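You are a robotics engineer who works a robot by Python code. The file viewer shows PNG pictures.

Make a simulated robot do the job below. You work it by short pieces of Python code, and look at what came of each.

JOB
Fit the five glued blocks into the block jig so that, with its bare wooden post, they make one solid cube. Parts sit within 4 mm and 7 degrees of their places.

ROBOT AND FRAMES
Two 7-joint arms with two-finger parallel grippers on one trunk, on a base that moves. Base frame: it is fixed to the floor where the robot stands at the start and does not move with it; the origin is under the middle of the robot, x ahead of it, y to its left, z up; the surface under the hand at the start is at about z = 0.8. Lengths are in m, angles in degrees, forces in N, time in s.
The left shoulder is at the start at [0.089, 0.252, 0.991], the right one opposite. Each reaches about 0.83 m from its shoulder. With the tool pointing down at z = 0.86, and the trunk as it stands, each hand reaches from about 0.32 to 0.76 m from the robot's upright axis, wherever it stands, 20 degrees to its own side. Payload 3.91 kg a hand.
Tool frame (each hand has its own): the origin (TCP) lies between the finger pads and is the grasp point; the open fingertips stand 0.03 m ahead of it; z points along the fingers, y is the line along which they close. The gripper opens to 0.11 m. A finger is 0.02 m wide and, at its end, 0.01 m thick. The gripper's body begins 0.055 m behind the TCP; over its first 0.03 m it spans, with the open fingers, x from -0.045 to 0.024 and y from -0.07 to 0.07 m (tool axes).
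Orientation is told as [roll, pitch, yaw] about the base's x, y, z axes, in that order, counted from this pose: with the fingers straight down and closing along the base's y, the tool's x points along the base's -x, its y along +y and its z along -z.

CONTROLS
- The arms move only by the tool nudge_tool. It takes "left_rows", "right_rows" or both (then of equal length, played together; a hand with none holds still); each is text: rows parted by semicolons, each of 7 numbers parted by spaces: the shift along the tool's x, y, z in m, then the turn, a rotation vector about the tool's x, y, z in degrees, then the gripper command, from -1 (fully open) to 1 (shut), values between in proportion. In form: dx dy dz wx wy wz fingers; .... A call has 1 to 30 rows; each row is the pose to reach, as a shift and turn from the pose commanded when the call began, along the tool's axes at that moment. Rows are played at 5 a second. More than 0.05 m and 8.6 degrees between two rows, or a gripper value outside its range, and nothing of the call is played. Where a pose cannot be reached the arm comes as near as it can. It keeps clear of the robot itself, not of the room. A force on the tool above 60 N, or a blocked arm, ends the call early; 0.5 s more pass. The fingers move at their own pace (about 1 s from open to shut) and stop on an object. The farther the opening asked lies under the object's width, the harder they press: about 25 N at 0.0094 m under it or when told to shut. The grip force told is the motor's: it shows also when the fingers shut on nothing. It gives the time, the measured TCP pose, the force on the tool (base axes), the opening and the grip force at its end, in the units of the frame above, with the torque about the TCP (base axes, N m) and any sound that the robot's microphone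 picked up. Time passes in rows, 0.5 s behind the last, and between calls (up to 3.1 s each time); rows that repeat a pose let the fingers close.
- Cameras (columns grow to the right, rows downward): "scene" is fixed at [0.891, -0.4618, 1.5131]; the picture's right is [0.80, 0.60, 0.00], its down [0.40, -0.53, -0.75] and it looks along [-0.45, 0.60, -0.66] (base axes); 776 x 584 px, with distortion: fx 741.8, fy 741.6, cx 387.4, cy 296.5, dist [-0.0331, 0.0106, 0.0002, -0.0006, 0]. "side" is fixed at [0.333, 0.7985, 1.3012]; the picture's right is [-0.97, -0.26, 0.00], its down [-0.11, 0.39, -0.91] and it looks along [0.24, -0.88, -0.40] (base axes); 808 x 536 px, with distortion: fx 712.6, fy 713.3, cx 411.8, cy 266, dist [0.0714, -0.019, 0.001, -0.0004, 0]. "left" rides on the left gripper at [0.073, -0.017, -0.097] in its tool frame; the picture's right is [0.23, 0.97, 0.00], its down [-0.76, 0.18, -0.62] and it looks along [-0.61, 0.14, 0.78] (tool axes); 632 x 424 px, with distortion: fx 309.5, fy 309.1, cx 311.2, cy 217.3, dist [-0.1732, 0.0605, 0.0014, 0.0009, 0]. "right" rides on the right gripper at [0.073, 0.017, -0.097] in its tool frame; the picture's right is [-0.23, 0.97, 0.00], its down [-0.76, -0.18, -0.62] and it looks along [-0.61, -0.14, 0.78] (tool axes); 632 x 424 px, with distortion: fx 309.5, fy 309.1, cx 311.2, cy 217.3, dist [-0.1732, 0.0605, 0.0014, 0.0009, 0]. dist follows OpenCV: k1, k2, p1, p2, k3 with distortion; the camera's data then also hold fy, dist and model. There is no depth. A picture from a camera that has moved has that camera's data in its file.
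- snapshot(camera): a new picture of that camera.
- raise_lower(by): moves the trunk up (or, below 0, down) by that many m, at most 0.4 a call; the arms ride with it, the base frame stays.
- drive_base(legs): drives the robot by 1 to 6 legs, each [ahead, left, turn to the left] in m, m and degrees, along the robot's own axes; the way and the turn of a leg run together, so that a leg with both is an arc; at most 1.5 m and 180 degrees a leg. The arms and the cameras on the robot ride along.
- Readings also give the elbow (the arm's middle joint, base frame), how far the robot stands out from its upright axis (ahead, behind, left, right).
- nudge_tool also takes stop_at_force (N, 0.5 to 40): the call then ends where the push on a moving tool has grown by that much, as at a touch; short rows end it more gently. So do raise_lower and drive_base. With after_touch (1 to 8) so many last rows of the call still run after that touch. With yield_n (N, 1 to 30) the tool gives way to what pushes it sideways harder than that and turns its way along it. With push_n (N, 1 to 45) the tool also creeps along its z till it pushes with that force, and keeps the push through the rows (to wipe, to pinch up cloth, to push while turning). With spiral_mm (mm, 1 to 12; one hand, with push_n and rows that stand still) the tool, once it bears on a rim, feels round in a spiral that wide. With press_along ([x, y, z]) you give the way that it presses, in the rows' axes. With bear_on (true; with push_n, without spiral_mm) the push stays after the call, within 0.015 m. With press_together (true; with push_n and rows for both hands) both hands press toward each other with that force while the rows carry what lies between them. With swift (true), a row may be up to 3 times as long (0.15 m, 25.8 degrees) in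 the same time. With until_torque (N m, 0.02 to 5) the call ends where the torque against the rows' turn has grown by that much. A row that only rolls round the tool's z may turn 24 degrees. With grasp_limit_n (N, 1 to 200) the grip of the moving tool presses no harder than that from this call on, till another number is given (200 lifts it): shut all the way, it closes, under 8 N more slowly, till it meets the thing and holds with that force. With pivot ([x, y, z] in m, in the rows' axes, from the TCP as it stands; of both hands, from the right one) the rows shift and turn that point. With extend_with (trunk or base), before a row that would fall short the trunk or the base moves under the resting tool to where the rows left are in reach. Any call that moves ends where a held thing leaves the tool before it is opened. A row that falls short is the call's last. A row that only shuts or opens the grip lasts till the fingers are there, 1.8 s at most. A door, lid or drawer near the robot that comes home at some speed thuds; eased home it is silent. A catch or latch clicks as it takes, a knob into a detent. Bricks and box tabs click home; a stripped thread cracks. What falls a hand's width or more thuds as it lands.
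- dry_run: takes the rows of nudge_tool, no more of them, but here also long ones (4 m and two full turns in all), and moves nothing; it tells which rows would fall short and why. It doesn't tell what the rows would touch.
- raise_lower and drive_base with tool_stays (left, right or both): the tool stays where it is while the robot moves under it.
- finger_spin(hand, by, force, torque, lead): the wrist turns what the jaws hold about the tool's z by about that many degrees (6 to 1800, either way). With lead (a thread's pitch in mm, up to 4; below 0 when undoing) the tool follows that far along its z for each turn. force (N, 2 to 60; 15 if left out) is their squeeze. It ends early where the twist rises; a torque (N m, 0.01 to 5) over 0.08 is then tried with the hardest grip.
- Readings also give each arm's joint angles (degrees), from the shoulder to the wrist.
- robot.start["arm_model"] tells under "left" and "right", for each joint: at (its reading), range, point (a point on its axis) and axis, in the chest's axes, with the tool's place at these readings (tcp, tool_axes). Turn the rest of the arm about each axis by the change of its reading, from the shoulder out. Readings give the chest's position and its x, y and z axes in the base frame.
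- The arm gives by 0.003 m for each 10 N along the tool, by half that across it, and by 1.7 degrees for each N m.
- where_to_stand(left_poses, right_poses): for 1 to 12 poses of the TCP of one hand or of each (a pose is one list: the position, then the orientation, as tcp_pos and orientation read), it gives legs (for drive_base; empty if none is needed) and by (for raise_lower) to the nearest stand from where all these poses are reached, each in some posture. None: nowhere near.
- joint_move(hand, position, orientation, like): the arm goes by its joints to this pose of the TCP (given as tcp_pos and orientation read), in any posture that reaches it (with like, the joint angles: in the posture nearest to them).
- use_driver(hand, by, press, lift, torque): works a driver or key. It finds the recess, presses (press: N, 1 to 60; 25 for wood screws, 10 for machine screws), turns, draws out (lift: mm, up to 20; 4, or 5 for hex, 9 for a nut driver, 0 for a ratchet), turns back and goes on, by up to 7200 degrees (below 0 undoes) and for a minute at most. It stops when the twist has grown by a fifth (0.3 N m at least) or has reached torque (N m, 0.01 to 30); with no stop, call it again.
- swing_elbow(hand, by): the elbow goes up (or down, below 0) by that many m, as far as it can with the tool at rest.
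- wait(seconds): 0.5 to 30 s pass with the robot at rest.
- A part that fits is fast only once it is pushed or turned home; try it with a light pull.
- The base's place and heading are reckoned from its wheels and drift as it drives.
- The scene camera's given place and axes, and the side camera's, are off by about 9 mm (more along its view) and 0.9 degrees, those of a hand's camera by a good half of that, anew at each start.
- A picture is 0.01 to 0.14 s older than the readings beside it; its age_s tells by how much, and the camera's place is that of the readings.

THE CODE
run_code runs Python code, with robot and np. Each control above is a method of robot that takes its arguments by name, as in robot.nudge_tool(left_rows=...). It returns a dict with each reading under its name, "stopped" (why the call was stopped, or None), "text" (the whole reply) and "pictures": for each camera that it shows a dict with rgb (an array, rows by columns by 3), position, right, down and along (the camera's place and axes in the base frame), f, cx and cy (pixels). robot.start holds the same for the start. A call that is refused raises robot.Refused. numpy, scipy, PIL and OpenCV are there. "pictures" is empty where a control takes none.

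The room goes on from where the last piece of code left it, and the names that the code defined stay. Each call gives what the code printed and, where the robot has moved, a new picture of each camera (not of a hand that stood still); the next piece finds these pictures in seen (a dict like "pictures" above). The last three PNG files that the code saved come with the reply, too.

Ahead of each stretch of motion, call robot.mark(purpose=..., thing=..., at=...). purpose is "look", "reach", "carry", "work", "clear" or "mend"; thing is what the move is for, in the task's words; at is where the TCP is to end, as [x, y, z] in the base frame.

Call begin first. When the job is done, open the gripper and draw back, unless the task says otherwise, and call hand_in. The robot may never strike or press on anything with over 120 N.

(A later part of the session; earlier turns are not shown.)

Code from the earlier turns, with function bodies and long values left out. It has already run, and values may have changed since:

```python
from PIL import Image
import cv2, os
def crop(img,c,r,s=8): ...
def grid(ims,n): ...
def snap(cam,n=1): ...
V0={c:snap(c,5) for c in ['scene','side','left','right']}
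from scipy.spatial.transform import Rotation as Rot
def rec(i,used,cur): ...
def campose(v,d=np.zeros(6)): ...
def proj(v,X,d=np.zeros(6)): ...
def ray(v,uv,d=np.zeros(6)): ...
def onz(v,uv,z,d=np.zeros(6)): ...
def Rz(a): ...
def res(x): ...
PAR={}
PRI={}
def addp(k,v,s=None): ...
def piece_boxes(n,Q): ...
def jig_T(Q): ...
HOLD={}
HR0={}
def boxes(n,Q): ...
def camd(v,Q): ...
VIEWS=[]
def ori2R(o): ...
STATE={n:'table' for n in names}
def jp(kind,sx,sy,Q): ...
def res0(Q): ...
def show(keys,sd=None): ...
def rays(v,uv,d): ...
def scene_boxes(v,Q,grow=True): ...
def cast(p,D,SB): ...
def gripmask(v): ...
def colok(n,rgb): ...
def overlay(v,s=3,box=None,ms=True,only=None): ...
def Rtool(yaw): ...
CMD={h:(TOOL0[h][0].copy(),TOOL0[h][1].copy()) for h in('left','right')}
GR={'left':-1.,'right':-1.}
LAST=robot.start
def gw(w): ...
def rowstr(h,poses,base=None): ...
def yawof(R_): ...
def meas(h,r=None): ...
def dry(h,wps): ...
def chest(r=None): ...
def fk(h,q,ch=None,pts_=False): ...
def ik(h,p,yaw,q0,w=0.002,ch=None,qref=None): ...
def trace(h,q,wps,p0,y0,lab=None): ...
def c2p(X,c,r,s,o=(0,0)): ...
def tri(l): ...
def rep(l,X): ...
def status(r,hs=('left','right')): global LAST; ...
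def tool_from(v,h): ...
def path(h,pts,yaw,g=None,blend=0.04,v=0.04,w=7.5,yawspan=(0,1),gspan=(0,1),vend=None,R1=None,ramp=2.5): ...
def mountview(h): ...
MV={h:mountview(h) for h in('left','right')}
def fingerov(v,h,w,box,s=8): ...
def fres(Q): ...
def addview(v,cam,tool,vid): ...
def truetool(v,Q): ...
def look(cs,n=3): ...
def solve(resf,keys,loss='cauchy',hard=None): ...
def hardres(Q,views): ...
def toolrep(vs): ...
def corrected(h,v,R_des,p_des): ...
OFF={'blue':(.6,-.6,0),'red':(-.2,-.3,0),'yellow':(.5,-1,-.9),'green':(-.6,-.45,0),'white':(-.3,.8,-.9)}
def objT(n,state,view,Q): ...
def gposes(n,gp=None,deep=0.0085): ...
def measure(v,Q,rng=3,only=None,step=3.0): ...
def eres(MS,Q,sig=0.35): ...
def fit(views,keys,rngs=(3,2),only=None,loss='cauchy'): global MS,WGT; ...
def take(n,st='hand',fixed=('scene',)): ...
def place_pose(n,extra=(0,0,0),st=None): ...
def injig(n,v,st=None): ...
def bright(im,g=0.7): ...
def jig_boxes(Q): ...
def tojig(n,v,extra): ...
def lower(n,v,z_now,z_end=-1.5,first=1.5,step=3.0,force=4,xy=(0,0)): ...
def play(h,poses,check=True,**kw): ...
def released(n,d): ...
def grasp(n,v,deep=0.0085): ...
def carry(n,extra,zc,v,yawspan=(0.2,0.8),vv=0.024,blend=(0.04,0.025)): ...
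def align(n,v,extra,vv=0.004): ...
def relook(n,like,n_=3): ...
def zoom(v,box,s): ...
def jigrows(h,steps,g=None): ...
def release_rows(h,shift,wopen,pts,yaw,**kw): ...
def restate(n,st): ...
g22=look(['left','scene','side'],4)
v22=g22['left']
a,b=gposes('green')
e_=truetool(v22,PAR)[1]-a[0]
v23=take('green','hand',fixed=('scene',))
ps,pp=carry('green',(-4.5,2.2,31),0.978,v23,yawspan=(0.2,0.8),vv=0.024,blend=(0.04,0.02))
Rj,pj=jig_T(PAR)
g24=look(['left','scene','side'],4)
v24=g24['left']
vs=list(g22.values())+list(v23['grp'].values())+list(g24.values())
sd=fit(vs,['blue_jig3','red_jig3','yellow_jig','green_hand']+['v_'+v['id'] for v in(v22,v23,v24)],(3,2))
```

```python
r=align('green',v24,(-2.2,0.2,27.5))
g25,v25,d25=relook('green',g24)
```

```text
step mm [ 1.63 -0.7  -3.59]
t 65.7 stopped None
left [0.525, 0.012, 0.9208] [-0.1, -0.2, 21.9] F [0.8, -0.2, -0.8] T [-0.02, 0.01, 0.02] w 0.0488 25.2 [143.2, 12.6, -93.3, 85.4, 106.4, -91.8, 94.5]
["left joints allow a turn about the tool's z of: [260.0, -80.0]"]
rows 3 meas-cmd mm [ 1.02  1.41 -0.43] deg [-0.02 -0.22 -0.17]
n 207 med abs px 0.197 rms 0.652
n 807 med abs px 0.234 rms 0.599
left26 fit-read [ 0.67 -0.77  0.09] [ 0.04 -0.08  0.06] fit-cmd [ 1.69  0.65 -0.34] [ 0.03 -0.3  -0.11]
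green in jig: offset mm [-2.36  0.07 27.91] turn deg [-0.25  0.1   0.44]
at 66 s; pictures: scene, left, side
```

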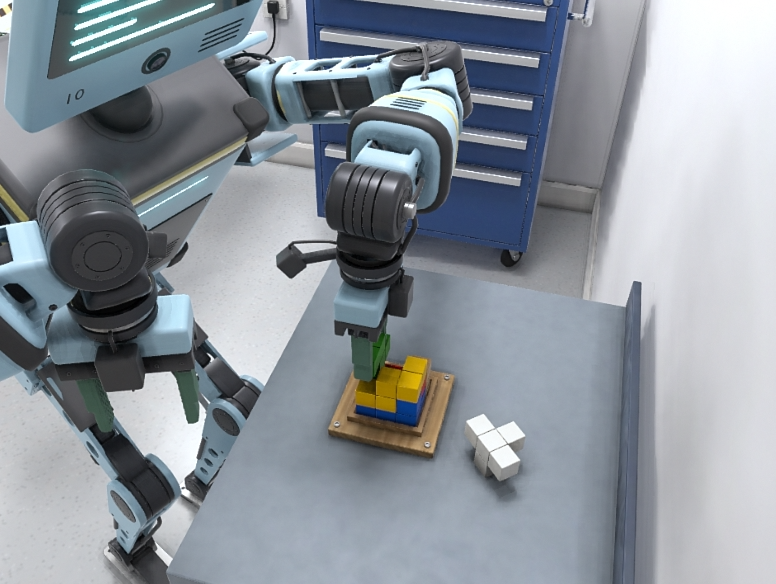

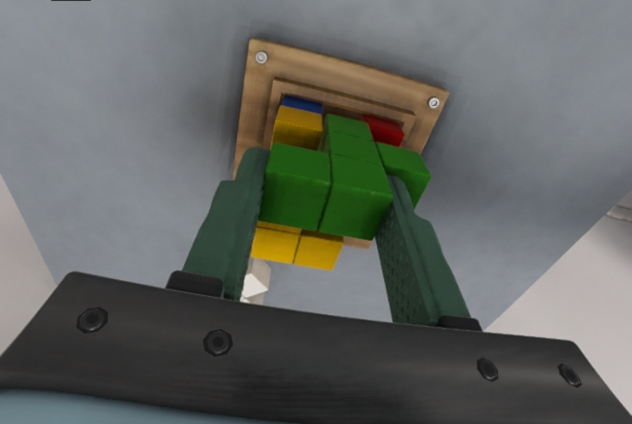

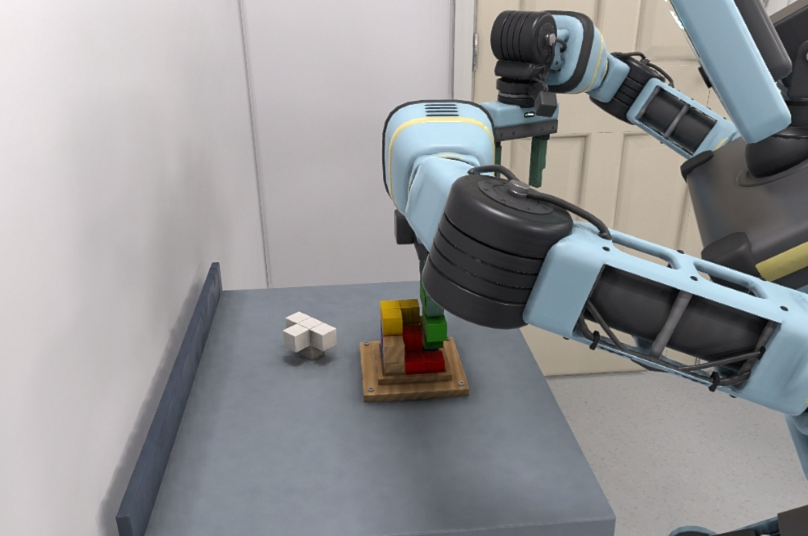

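```python
st=[(0,-.3,-.8),(0,-.3,-2.2),(0,-.3,-5),(.3,-.3,-8.5),(1.0,-.3,-12),(1.7,-.3,-15),(1.8,-.3,-17.5),(1.8,-.3,-20),(1.6,-.3,-23),(1.4,-.3,-26),(1.4,-.3,-28.8)]
robot.mark(purpose='carry',thing='green block',at=place_pose('green')[1].round(4).tolist())
r=play('left',jigrows('left',[s+(-0.08,) for s in st]),stop_at_force=4)
g25['scene']['excl']=[[(325,280),(415,280),(412,335),(390,352),(330,356)]]
g25['side']['excl']=[[(415,250),(530,250),(530,348),(470,342),(440,326),(415,300)]]
g26,v26,d26=relook('green',g25)
```

```text
t 68.2 stopped stopped in row 10 (left hand): the force on the tool changed by as much as was asked; the commanded pose now lies on the row's line, as far along as the tool got
left [0.5263, 0.0134, 0.9015] [-0.2, -0.3, 21.9] F [0.8, -1.1, -0.3] T [0.0, -0.08, -0.01] w 0.0488 24.8 [142.2, 13.0, -95.0, 86.6, 105.5, -89.6, 94.7]
["left joints allow a turn about the tool's z of: [260.0, -80.0]", "stopped in row 10 (left hand): the force on the tool changed by as much as was asked; the commanded pose now lies on the row's line, as far along as the tool got"]
rows 11 meas-cmd mm [0.9  2.58 9.07] deg [-0.07 -0.35 -0.09]
n 250 med abs px 0.252 rms 0.626
n 851 med abs px 0.256 rms 0.583
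left27 fit-read [ 0.34 -1.01 -0.11] [ 0.05 -0.02 -0.02] fit-cmd [ 0.87  1.42 -0.1 ] [-0.02 -0.37 -0.1 ]
green in jig: offset mm [-0.95  0.69  8.39] turn deg [-0.32  0.05  0.37]
at 68 s; pictures: scene, left, side
```

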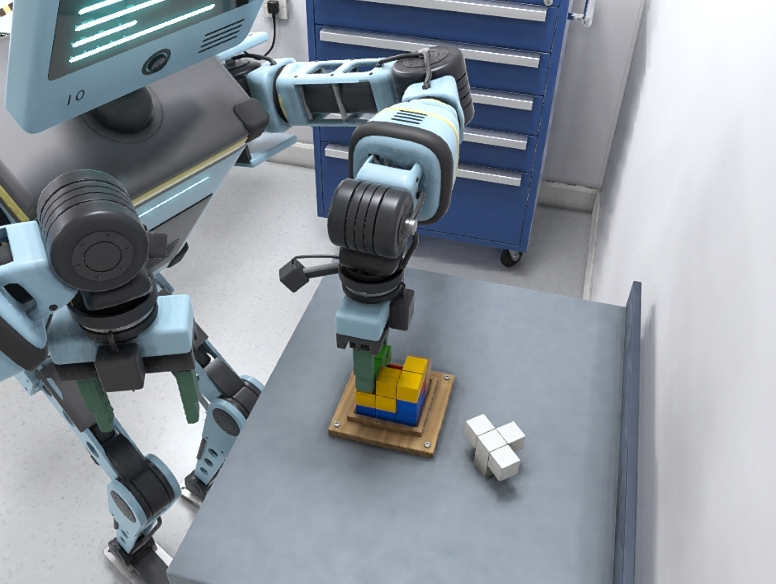

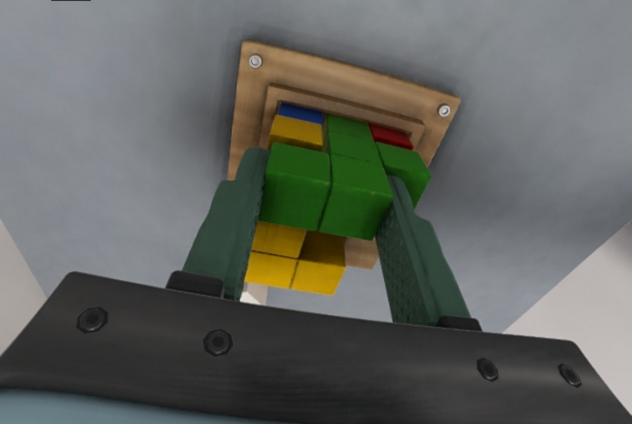

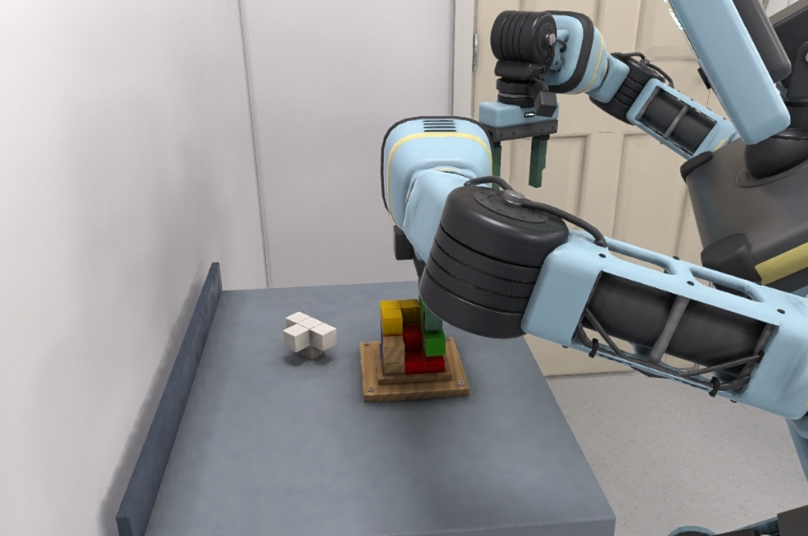

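```python
restate('red','jig4'); restate('yellow','jig4'); restate('blue','jig4')
HOLD['greenhand2']='left'; HR0['greenhand2']=HR0['greenhand']; STATE['green']='hand2'; addp('green_hand2',PAR['green_hand'].copy(),[0.0005]*3+[0.005,0.012,0.005])
g27=look(['left','scene','side'],6); v27=g27['left']
for c in g27:
    for k in('skip','excl'):
        if k in g26[c]: g27[c][k]=g26[c][k]
PAR['v_'+v27['id']]=PAR['v_'+v26['id']].copy()
ks=['blue_jig4','red_jig4','yellow_jig4','green_hand2']
sd=fit(list(g27.values()),ks+['v_'+v27['id']],(3,2)); show(ks,sd); injig('green',v27)
Image.fromarray(bright(np.hstack([zoom(v27,(250,70,440,300),5),overlay(v27,5,(250,70,440,300),ms=False)]),.6)).save('a.png')
Image.fromarray(bright(np.hstack([zoom(g27['scene'],(340,335,440,430),9),zoom(g27['side'],(365,295,465,390),9)]),.7)).save('b.png')
```

```text
n 834 med abs px 0.216 rms 0.586
blue_jig4 [-0.11, -0.96, 1.07, -0.04, -0.01, 0.03] +-[0.28, 0.44, 0.29, 0.17, 0.17, 0.42]
red_jig4 [-0.71, 0.43, 1.32, -0.31, 0.25, 0.04] +-[0.28, 0.35, 0.27, 0.17, 0.17, 0.5]
yellow_jig4 [-0.23, -1.63, 0.83, -0.25, 0.07, 0.03] +-[0.16, 0.14, 0.14, 0.15, 0.15, 0.16]
green_hand2 [0.85, 12.2, 82.65, 0.44, 0.26, 0.2] +-[0.17, 0.19, 0.18, 0.21, 0.24, 0.16]
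green in jig: offset mm [-1.15  0.51  8.31] turn deg [-0.48  0.11  0.49]
at 68 s; pictures: a.png, b.png
```

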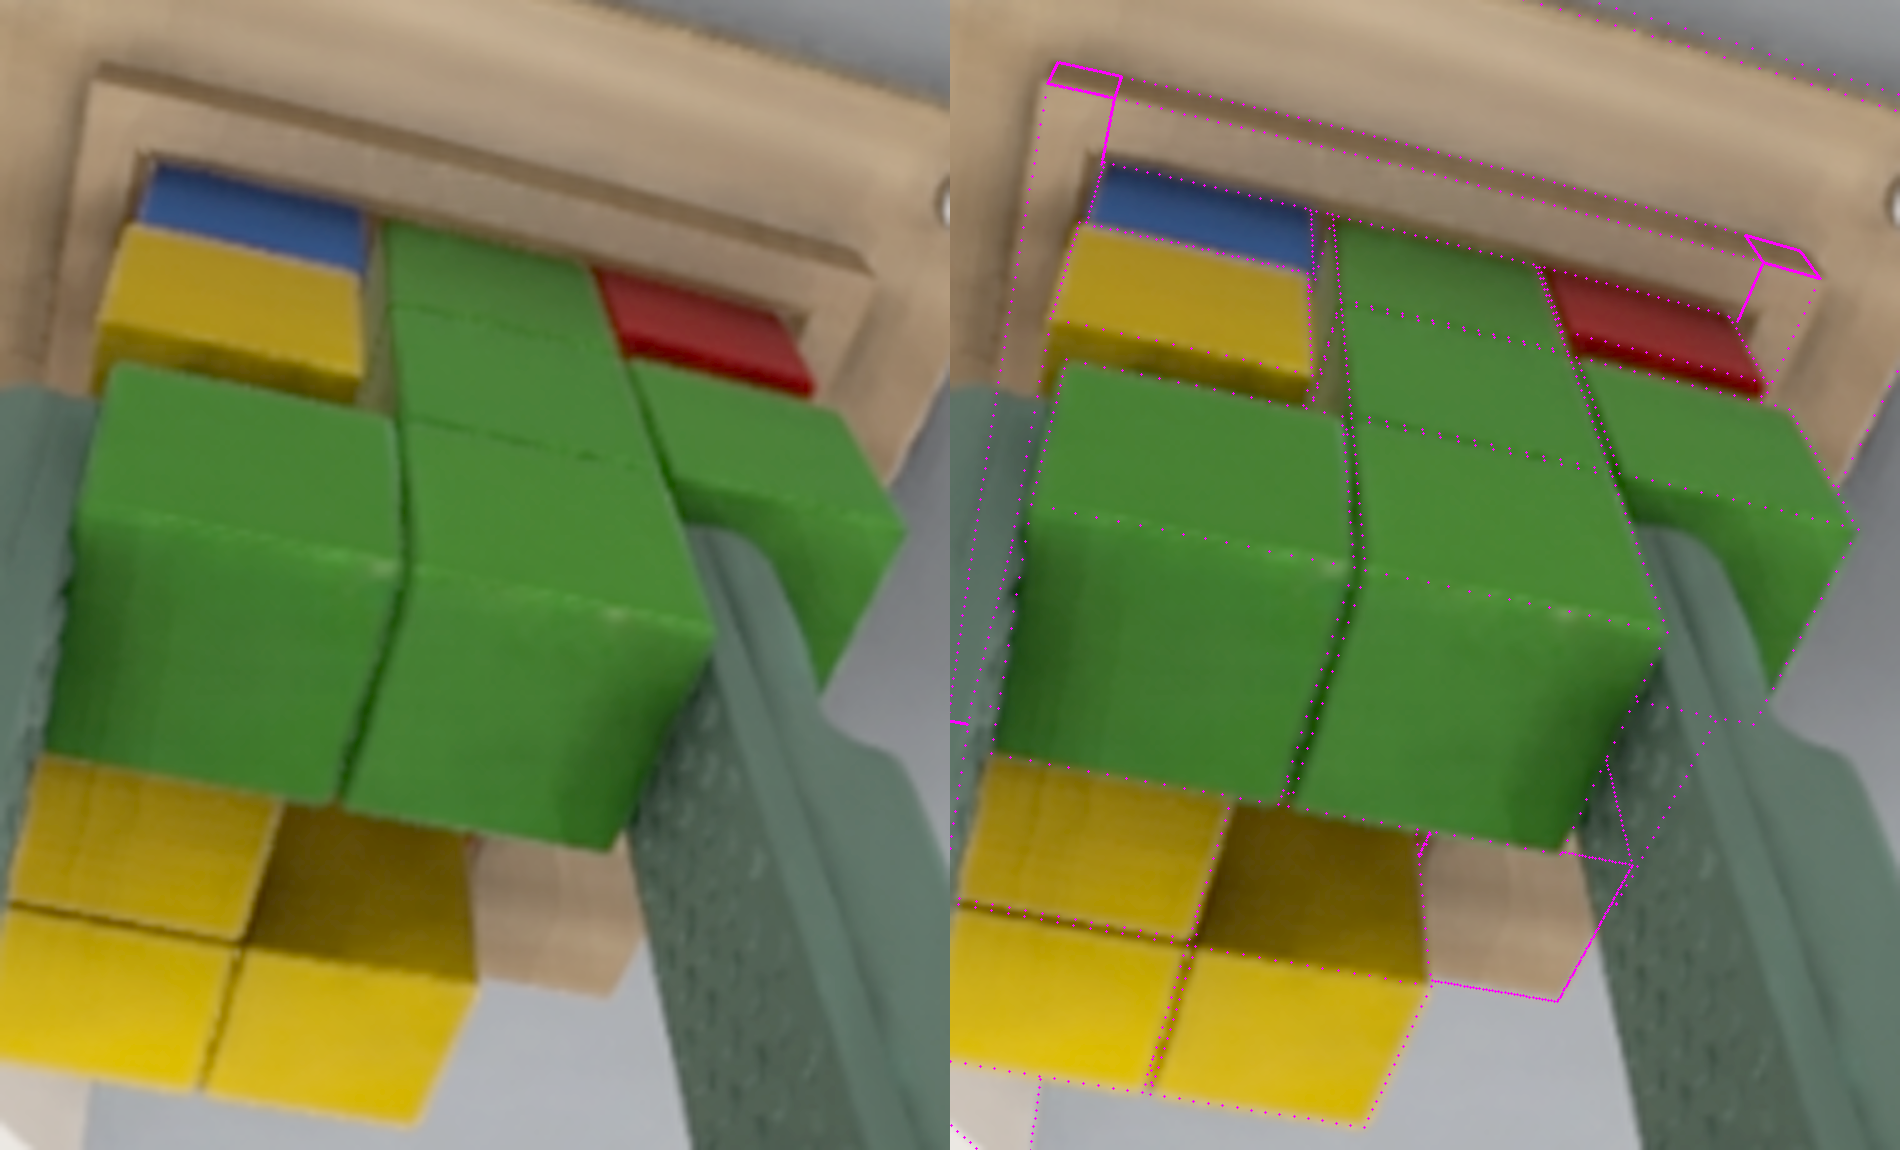

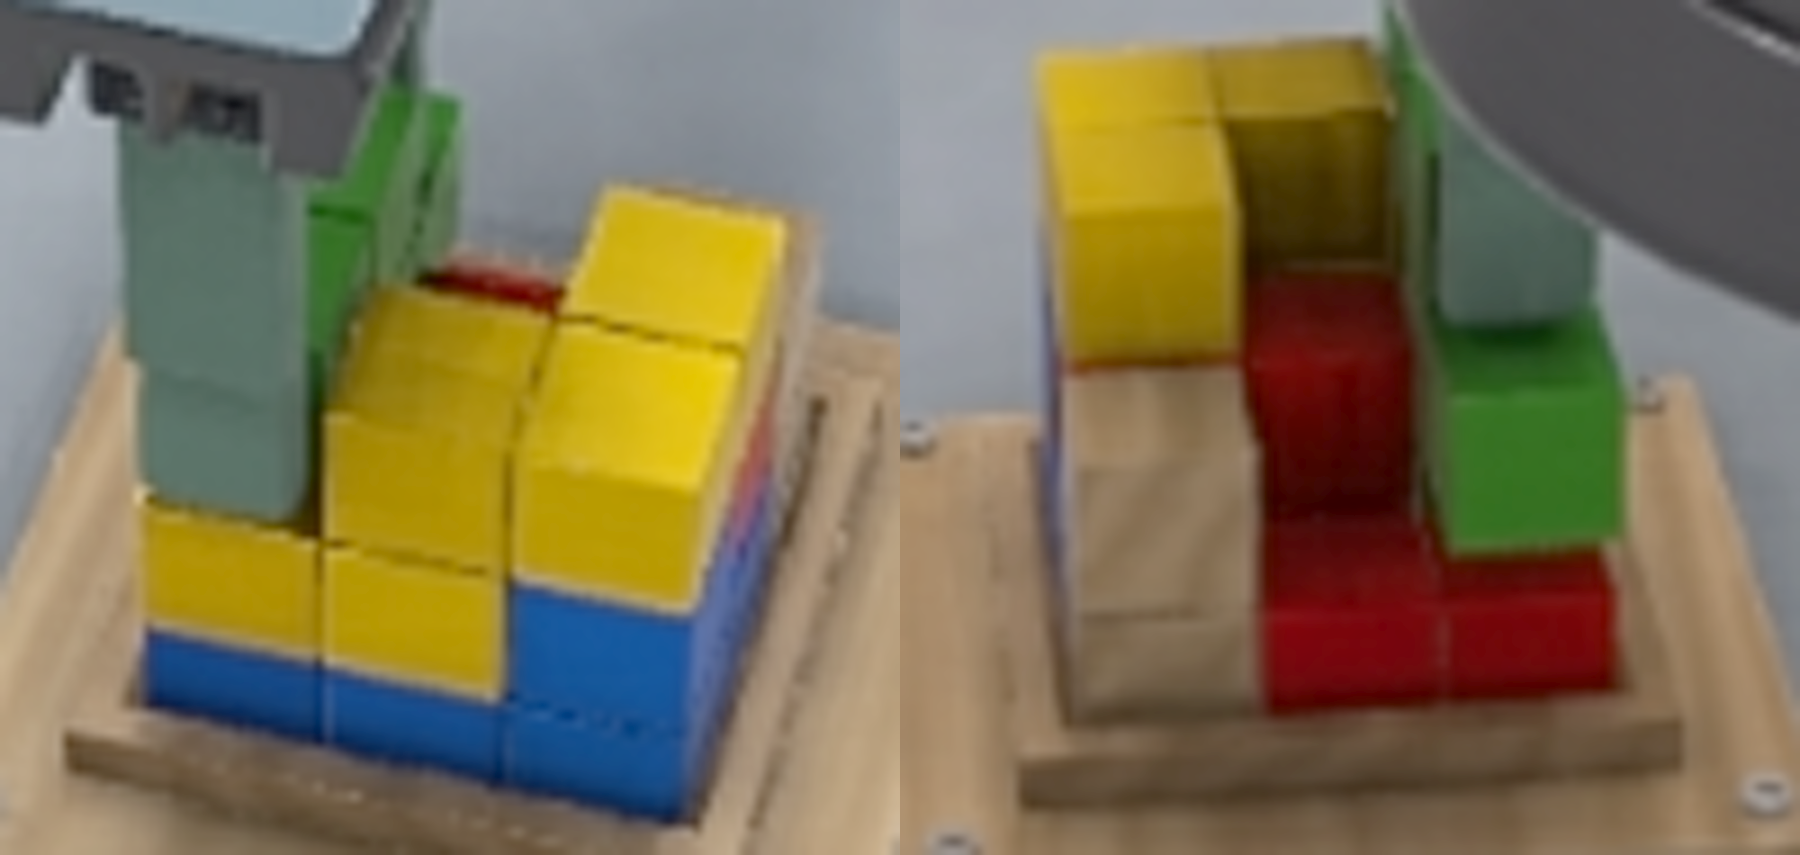

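```python
robot.mark(purpose='mend',thing='green block',at=place_pose('green')[1].round(4).tolist())
st=[(1.0,-.8,.6),(1.1,-.8,.3),(1.1,-.8,-1.5),(1.0,-.8,-4),(.7,-.8,-6.5),(.6,-.8,-8),(.6,-.8,-9.5)]
r=play('left',jigrows('left',[s+(-0.15,) for s in st]),stop_at_force=4)
g28,v28,d28=relook('green',g27)
```

```text
t 70.3 stopped stopped in row 7 (left hand): the force on the tool changed by as much as was asked; the commanded pose now lies on the row's line, as far along as the tool got
left [0.5273, 0.0129, 0.8944] [-0.1, -0.3, 21.9] F [0.3, 0.2, 0.7] T [-0.01, 0.0, -0.01] w 0.0488 25.0 [141.5, 13.0, -95.2, 86.7, 104.8, -89.2, 94.9]
["left joints allow a turn about the tool's z of: [260.0, -80.0]", "stopped in row 7 (left hand): the force on the tool changed by as much as was asked; the commanded pose now lies on the row's line, as far along as the tool got"]
rows 7 meas-cmd mm [0.68 2.45 2.41] deg [ 0.02 -0.32  0.06]
n 222 med abs px 0.364 rms 0.721
n 777 med abs px 0.274 rms 0.625
left29 fit-read [-0.21 -0.73 -0.45] [-0.09  0.05  0.03] fit-cmd [ 0.41  1.7  -0.55] [-0.07 -0.26  0.09]
green in jig: offset mm [-0.96  0.09  1.02] turn deg [-0.43  0.23  0.49]
at 70 s; pictures: scene, left, side
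```

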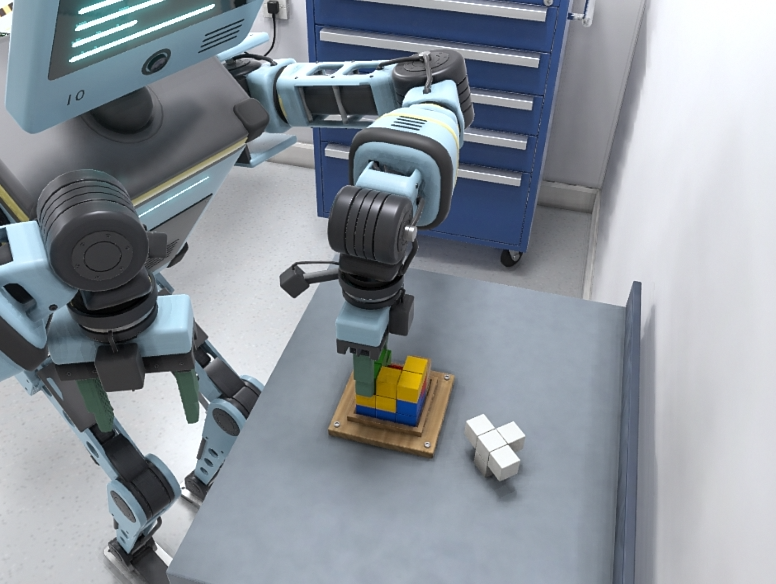

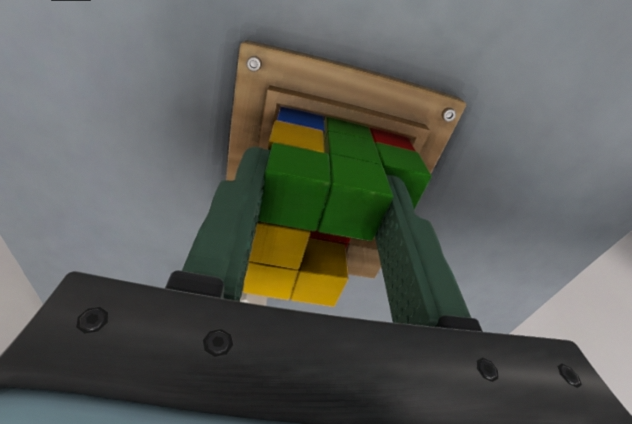

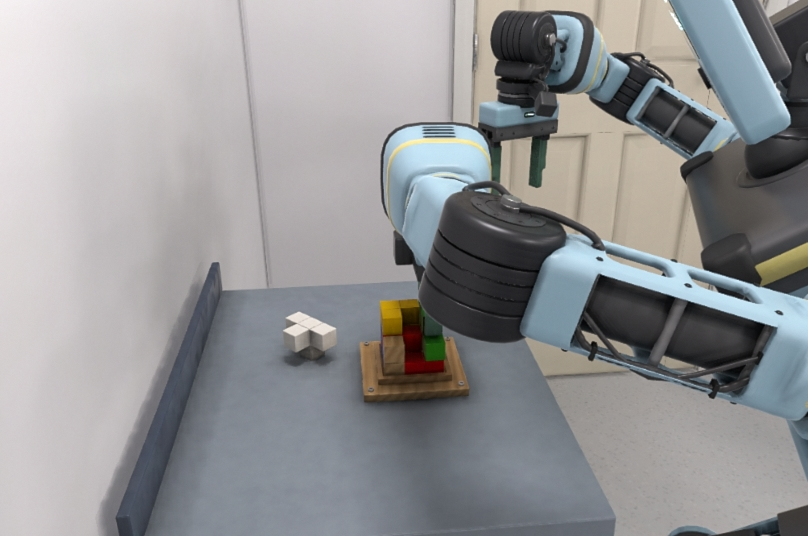

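```python
a,b=gposes('white'); pre=a[0]+[0,0,0.040]; print(a)
ps=release_rows('left',(0,0,0),0.066,[0.955,[pre[0],pre[1],0.955],pre],a[1],g=gw(0.098),blend=(0.03,0.035),yawspan=(0.22,0.85),gspan=(0.25,0.7),v=0.032,ramp=3.5)
print(np.array([[*p_,yawof(R_),g_] for R_,p_,g_ in ps]).round(3).tolist())
robot.mark(purpose='clear',thing='green block',at=pre.round(4).tolist())
r=play('left',ps)
if r:
    released('green',(-0.9,0.2,1.0))
    for n in('blue','red','yellow'): restate(n,'jig5')
```

```text
(array([0.68781106, 0.02735563, 0.85700011]), np.float64(64.18060433623457))
[[0.527, 0.01, 0.894, 21.839, -0.2], [0.527, 0.01, 0.899, 21.839, -0.2], [0.527, 0.01, 0.911, 21.839, -0.2], [0.527, 0.011, 0.933, 21.839, -0.2], [0.544, 0.012, 0.953, 23.715, -0.209], [0.572, 0.015, 0.955, 30.456, -0.337], [0.596, 0.018, 0.955, 37.425, -0.476], [0.618, 0.02, 0.955, 44.394, -0.608], [0.641, 0.022, 0.955, 51.364, -0.725], [0.666, 0.025, 0.954, 58.333, -0.782], [0.686, 0.027, 0.935, 64.172, -0.782], [0.688, 0.027, 0.914, 64.181, -0.782], [0.688, 0.027, 0.901, 64.181, -0.782], [0.688, 0.027, 0.897, 64.181, -0.782]]
NOT PLAYED left hand would fall short: row 11, 12, 13, 14 (row 11: the arm would meet the robot's body; short by 0.027 m and 6.0 degrees; no clear posture reaches the last pose from here; it does with the base 0.1 m ahead and 0.0 to the left; it does with the tool turned by [-7.0, -13.0, 0.0] degrees about the base axes; with extend_with the robot looks for a place from which the rows are in reach)
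at 70 s; pictures: scene, side
```

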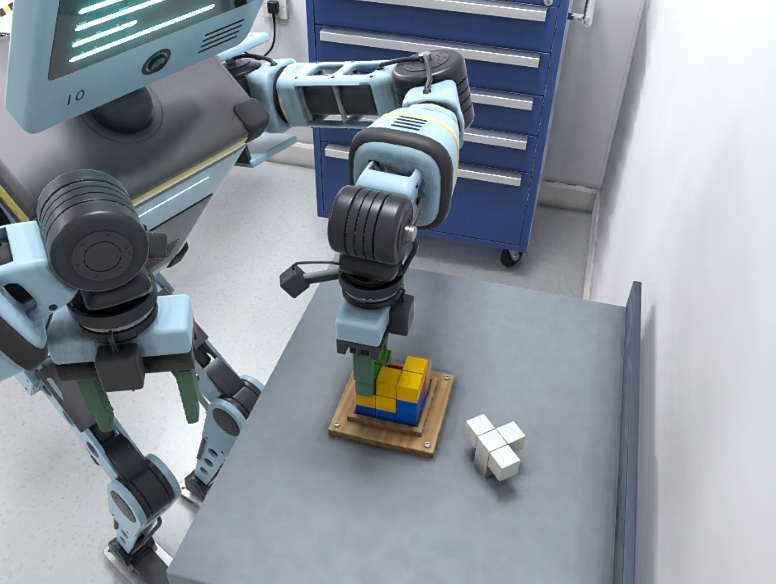

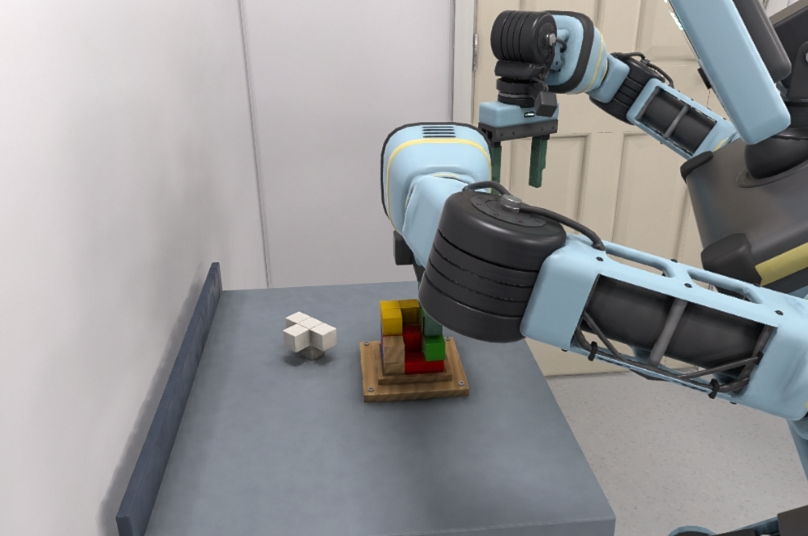

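```python
a,b=gposes('white')
print(robot.where_to_stand(left_poses=[[*a[0],0,0,a[1]],[*(a[0]+[0,0,.1]),0,0,a[1]],[*b[0],0,0,b[1]],[*(b[0]+[0,0,.06]),0,0,b[1]]])['text'])
up=np.array([0,0,.1])
for dx in(0.03,0.045,0.06):
    s=np.array([dx,0,0]); print(dx,dry('left',[(CMD['left'][1]+[0,0,.06],21.8),(a[0]+up-s,a[1]),(a[0]-s,a[1]),(a[0]+up-s,a[1]),(b[0]+[0,0,.06]-s,b[1]),(b[0]-s,b[1])]))
S=g28['scene']; d=camd(S,PAR)
for uv in[(335,255),(167,575)]: print('table corner',onz(S,uv,0.7994,d).round(3))
for uv in[(185,490),(105,555),(165,580)]: print('foot',onz(V0['scene'],uv,0.0,d).round(3))
print(LAST['stands out'],LAST['chest position'])
Image.fromarray(np.hstack([zoom(S,(0,100,380,584),2),cv2.resize(zoom(V0['side'],(540,100,808,536),2),(595,968))])).save('a.png')
```

```text
legs: [[0.15, -0.075, 0.0]]
by: 0.0
0.03 every row is in reach
0.045 every row is in reach
0.06 every row is in reach
table corner [0.29  0.226 0.799]
table corner [ 0.497 -0.291  0.799]
foot [-0.086  0.077  0.   ]
foot [-0.097 -0.146  0.   ]
foot [ 0.054 -0.104  0.   ]
[0.574, 0.321, 0.361, 0.557] [0.0735, 0.0008, 1.0063]
at 70 s; pictures: scene, side, a.png
```

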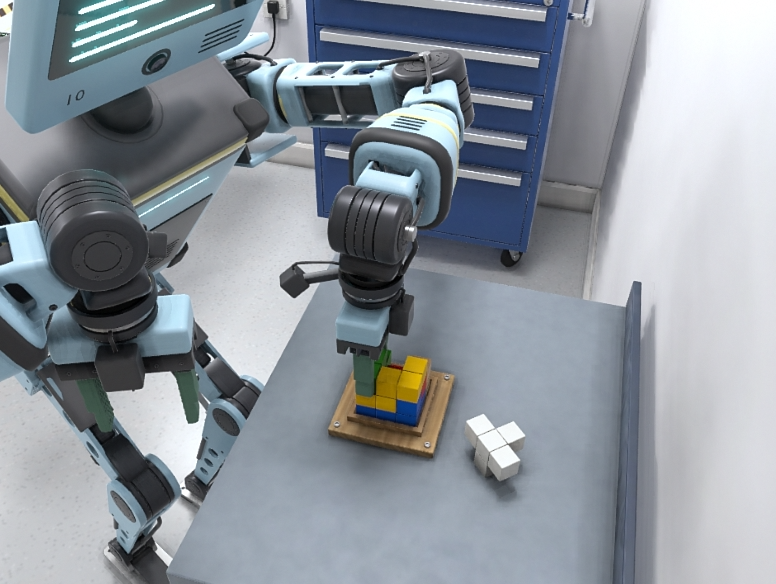

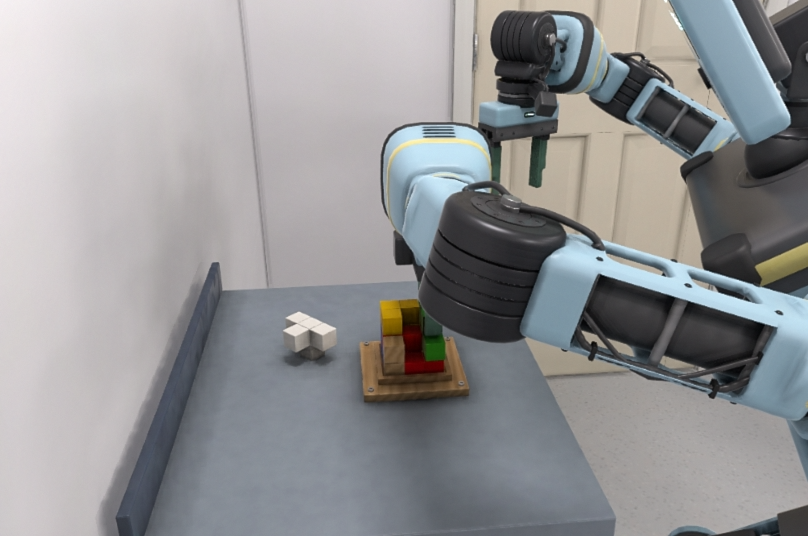

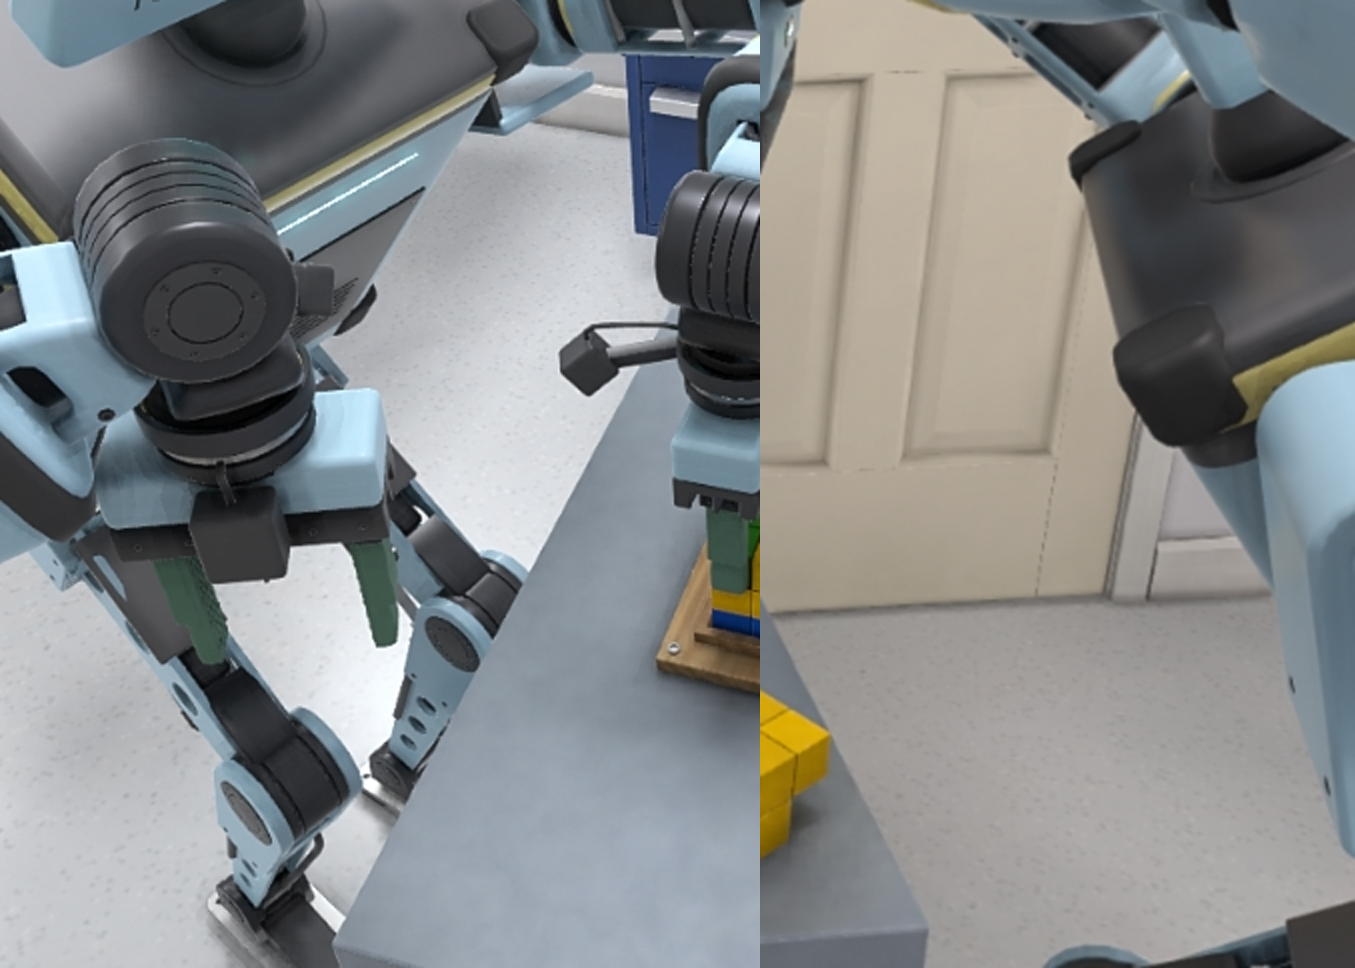

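```python
R0,p0=CMD['left']
ps=[(R0,p0,gw(0.066))]; GRs=GR['left']; GR['left']=gw(0.066)
ps+=path('left',[[p0[0],p0[1],0.95],[p0[0]+.03,p0[1]+.004,0.972]],30,g=gw(0.08),blend=0.02,yawspan=(0.5,1.0),gspan=(0.5,1.0),v=0.028,ramp=3); GR['left']=GRs
robot.mark(purpose='clear',thing='green block',at=ps[-1][1].round(4).tolist())
r=play('left',ps)
released('green',(-0.9,0.2,1.0))
for n in('blue','red','yellow'): restate(n,'jig5')
if r and not r['stopped']:
    before={h:meas(h) for h in('left','right')}; b0=r['robot x, y, heading']
    robot.mark(purpose='reach',thing='white block',at=a[0].round(4).tolist())
    r=robot.drive_base(legs=[[0.05,0,0]]); status(r); print(b0,r['robot x, y, heading'],r['chest position'])
```

```text
t 72.8 stopped None
left [0.5595, 0.0158, 0.9715] [-0.1, -0.1, 29.7] F [-0.5, 0.2, 0.5] T [-0.01, -0.05, -0.01] w 0.0802 0.0 [146.4, 9.5, -91.2, 72.7, 108.7, -97.9, 93.9]
["left joints allow a turn about the tool's z of: [260.0, -80.0]"]
rows 8 meas-cmd mm [ 2.82  1.33 -0.5 ] deg [-0.04 -0.14 -0.3 ]
t 74.2 stopped None
left [0.6053, 0.0169, 0.9729] [-0.1, -0.2, 29.7] F [0.8, 0.1, 0.3] T [0.03, -0.06, -0.01] w 0.0802 0.1 [146.4, 9.5, -91.2, 72.7, 108.7, -97.9, 93.9]
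right [0.5057, -0.2384, 1.0007] [0.2, -0.1, -45.1] F [-0.7, 0.4, 0.1] T [-0.02, 0.01, -0.03] w 0.0681 0.0 [146.7, 49.8, -80.8, 109.7, -68.0, 108.1, -70.2]
[-0.0005, -0.0004, -0.0] [0.0484, -0.0004, 0.1] [0.1204, 0.0004, 1.0068]
at 74 s; pictures: scene, right, left, side
```

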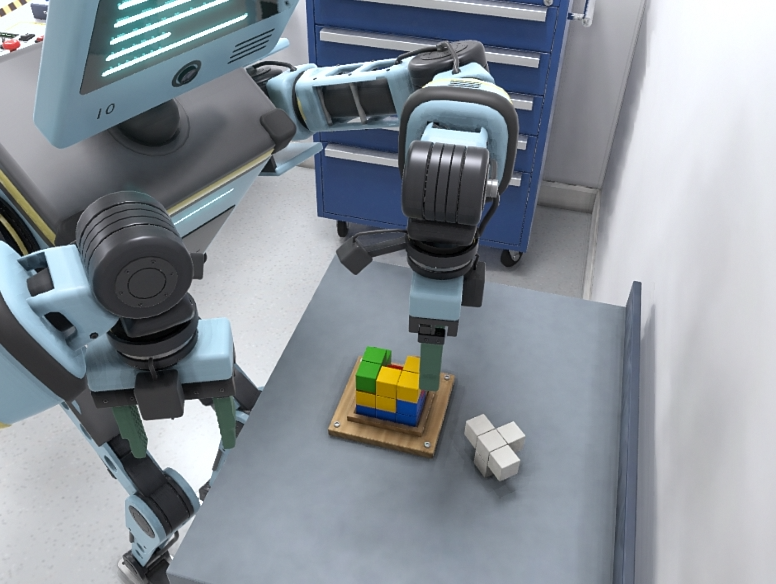

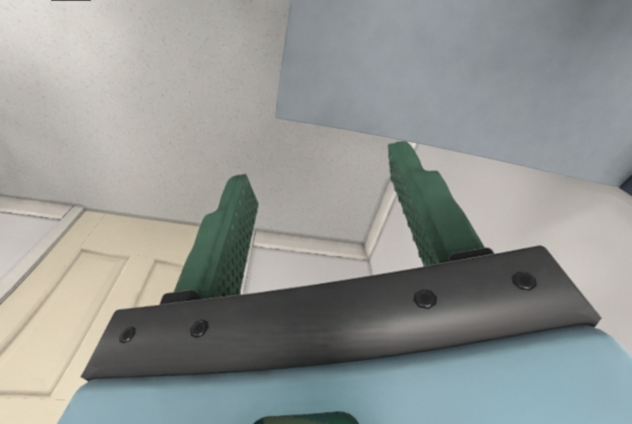

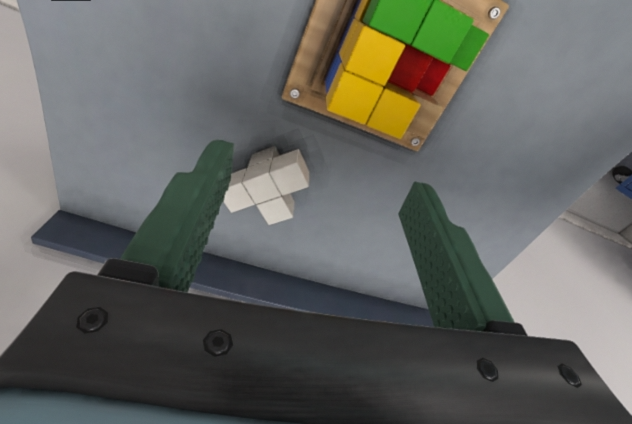

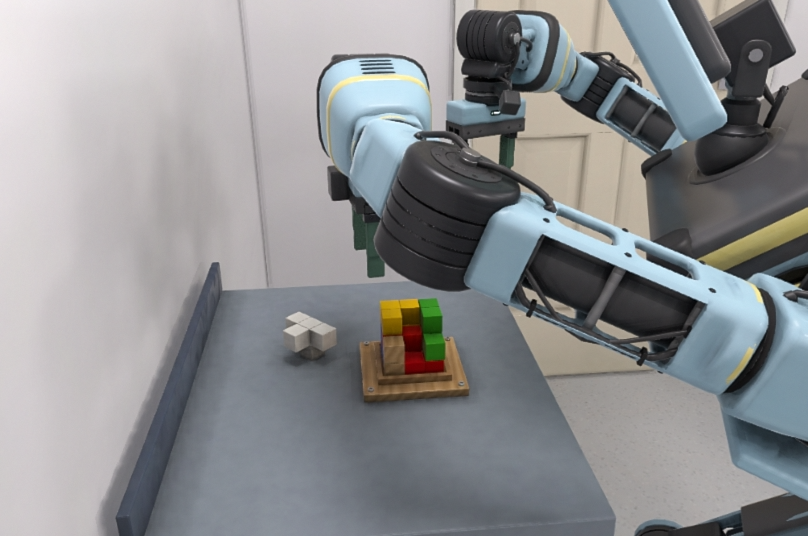

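```python
db=np.array(r['robot x, y, heading'])-np.array(b0)
for h in CMD: CMD[h]=(Rz(np.radians(db[2]))@CMD[h][0],Rz(np.radians(db[2]))@CMD[h][1]+[db[0],db[1],0])
def hardres(Q,views):
    out=[fres(Q)*0.3/0.5]
    for v in views:
        if v['cam'] in MV and not v.get('loose'):
            Rt,pt=truetool(v,Q); R2,p2=v['tool'][v['cam']]
            out+=[(pt-p2)/0.0008,Rot.from_matrix(Rt@R2.T).as_rotvec()/np.radians(0.15)]
    return np.concatenate(out)
g29=look(['left','scene','side'],6); v29=g29['left']; v29['loose']=True
PRI['v_'+v29['id']]=(np.zeros(6),np.array([0.004]*3+[0.004]*3))
for n in('blue','red','yellow'): PRI[n+'_jig5']=(PRI[n+'_jig5'][0],np.array([.001,.001,.0003,.004,.004,.02]))
fit([v29],['v_'+v29['id']],(8,5,3),only=['jig','white']); toolrep([v29])
ks=['blue_jig5','red_jig5','yellow_jig5','green_jig']
sd=fit(list(g29.values()),ks+['v_'+v29['id']],(4,3,2)); show(ks,sd); toolrep([v29])
Image.fromarray(bright(np.hstack([zoom(v29,(270,0,520,170),4),overlay(v29,4,(270,0,520,170))]),.8)).save('a.png')
Image.fromarray(bright(np.vstack([np.hstack([zoom(g29['scene'],(345,340,440,430),10),overlay(g29['scene'],10,(345,340,440,430),ms=False)]),np.hstack([zoom(g29['side'],(365,292,460,382),10),overlay(g29['side'],10,(365,292,460,382),ms=False)])]),.7)).save('b.png')
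```

```text
n 189 med abs px 0.12 rms 0.247
left30 fit-read [ 1.02 -0.66 -0.01] [-0.08  0.18 -0.13] fit-cmd [0.76 0.79 0.89] [-0.07 -0.04 -0.53]
n 864 med abs px 0.153 rms 0.42
blue_jig5 [-0.24, -0.99, 1.07, -0.04, -0.0, 0.15] +-[0.48, 0.94, 0.3, 0.23, 0.23, 1.01]
red_jig5 [-0.22, 0.09, 1.22, -0.34, 0.27, -0.14] +-[0.4, 0.2, 0.28, 0.23, 0.23, 0.73]
yellow_jig5 [-0.21, -1.7, 0.84, -0.33, 0.03, -0.14] +-[0.19, 0.19, 0.16, 0.18, 0.2, 0.18]
green_jig [-0.7, 0.46, 1.24, -0.03, 0.05, 0.68] +-[0.26, 0.3, 0.24, 0.2, 0.21, 0.27]
left30 fit-read [ 0.76 -1.05 -0.31] [ 0.08  0.07 -0.11] fit-cmd [0.5  0.4  0.59] [ 0.09 -0.15 -0.52]
at 74 s; pictures: a.png, b.png
```

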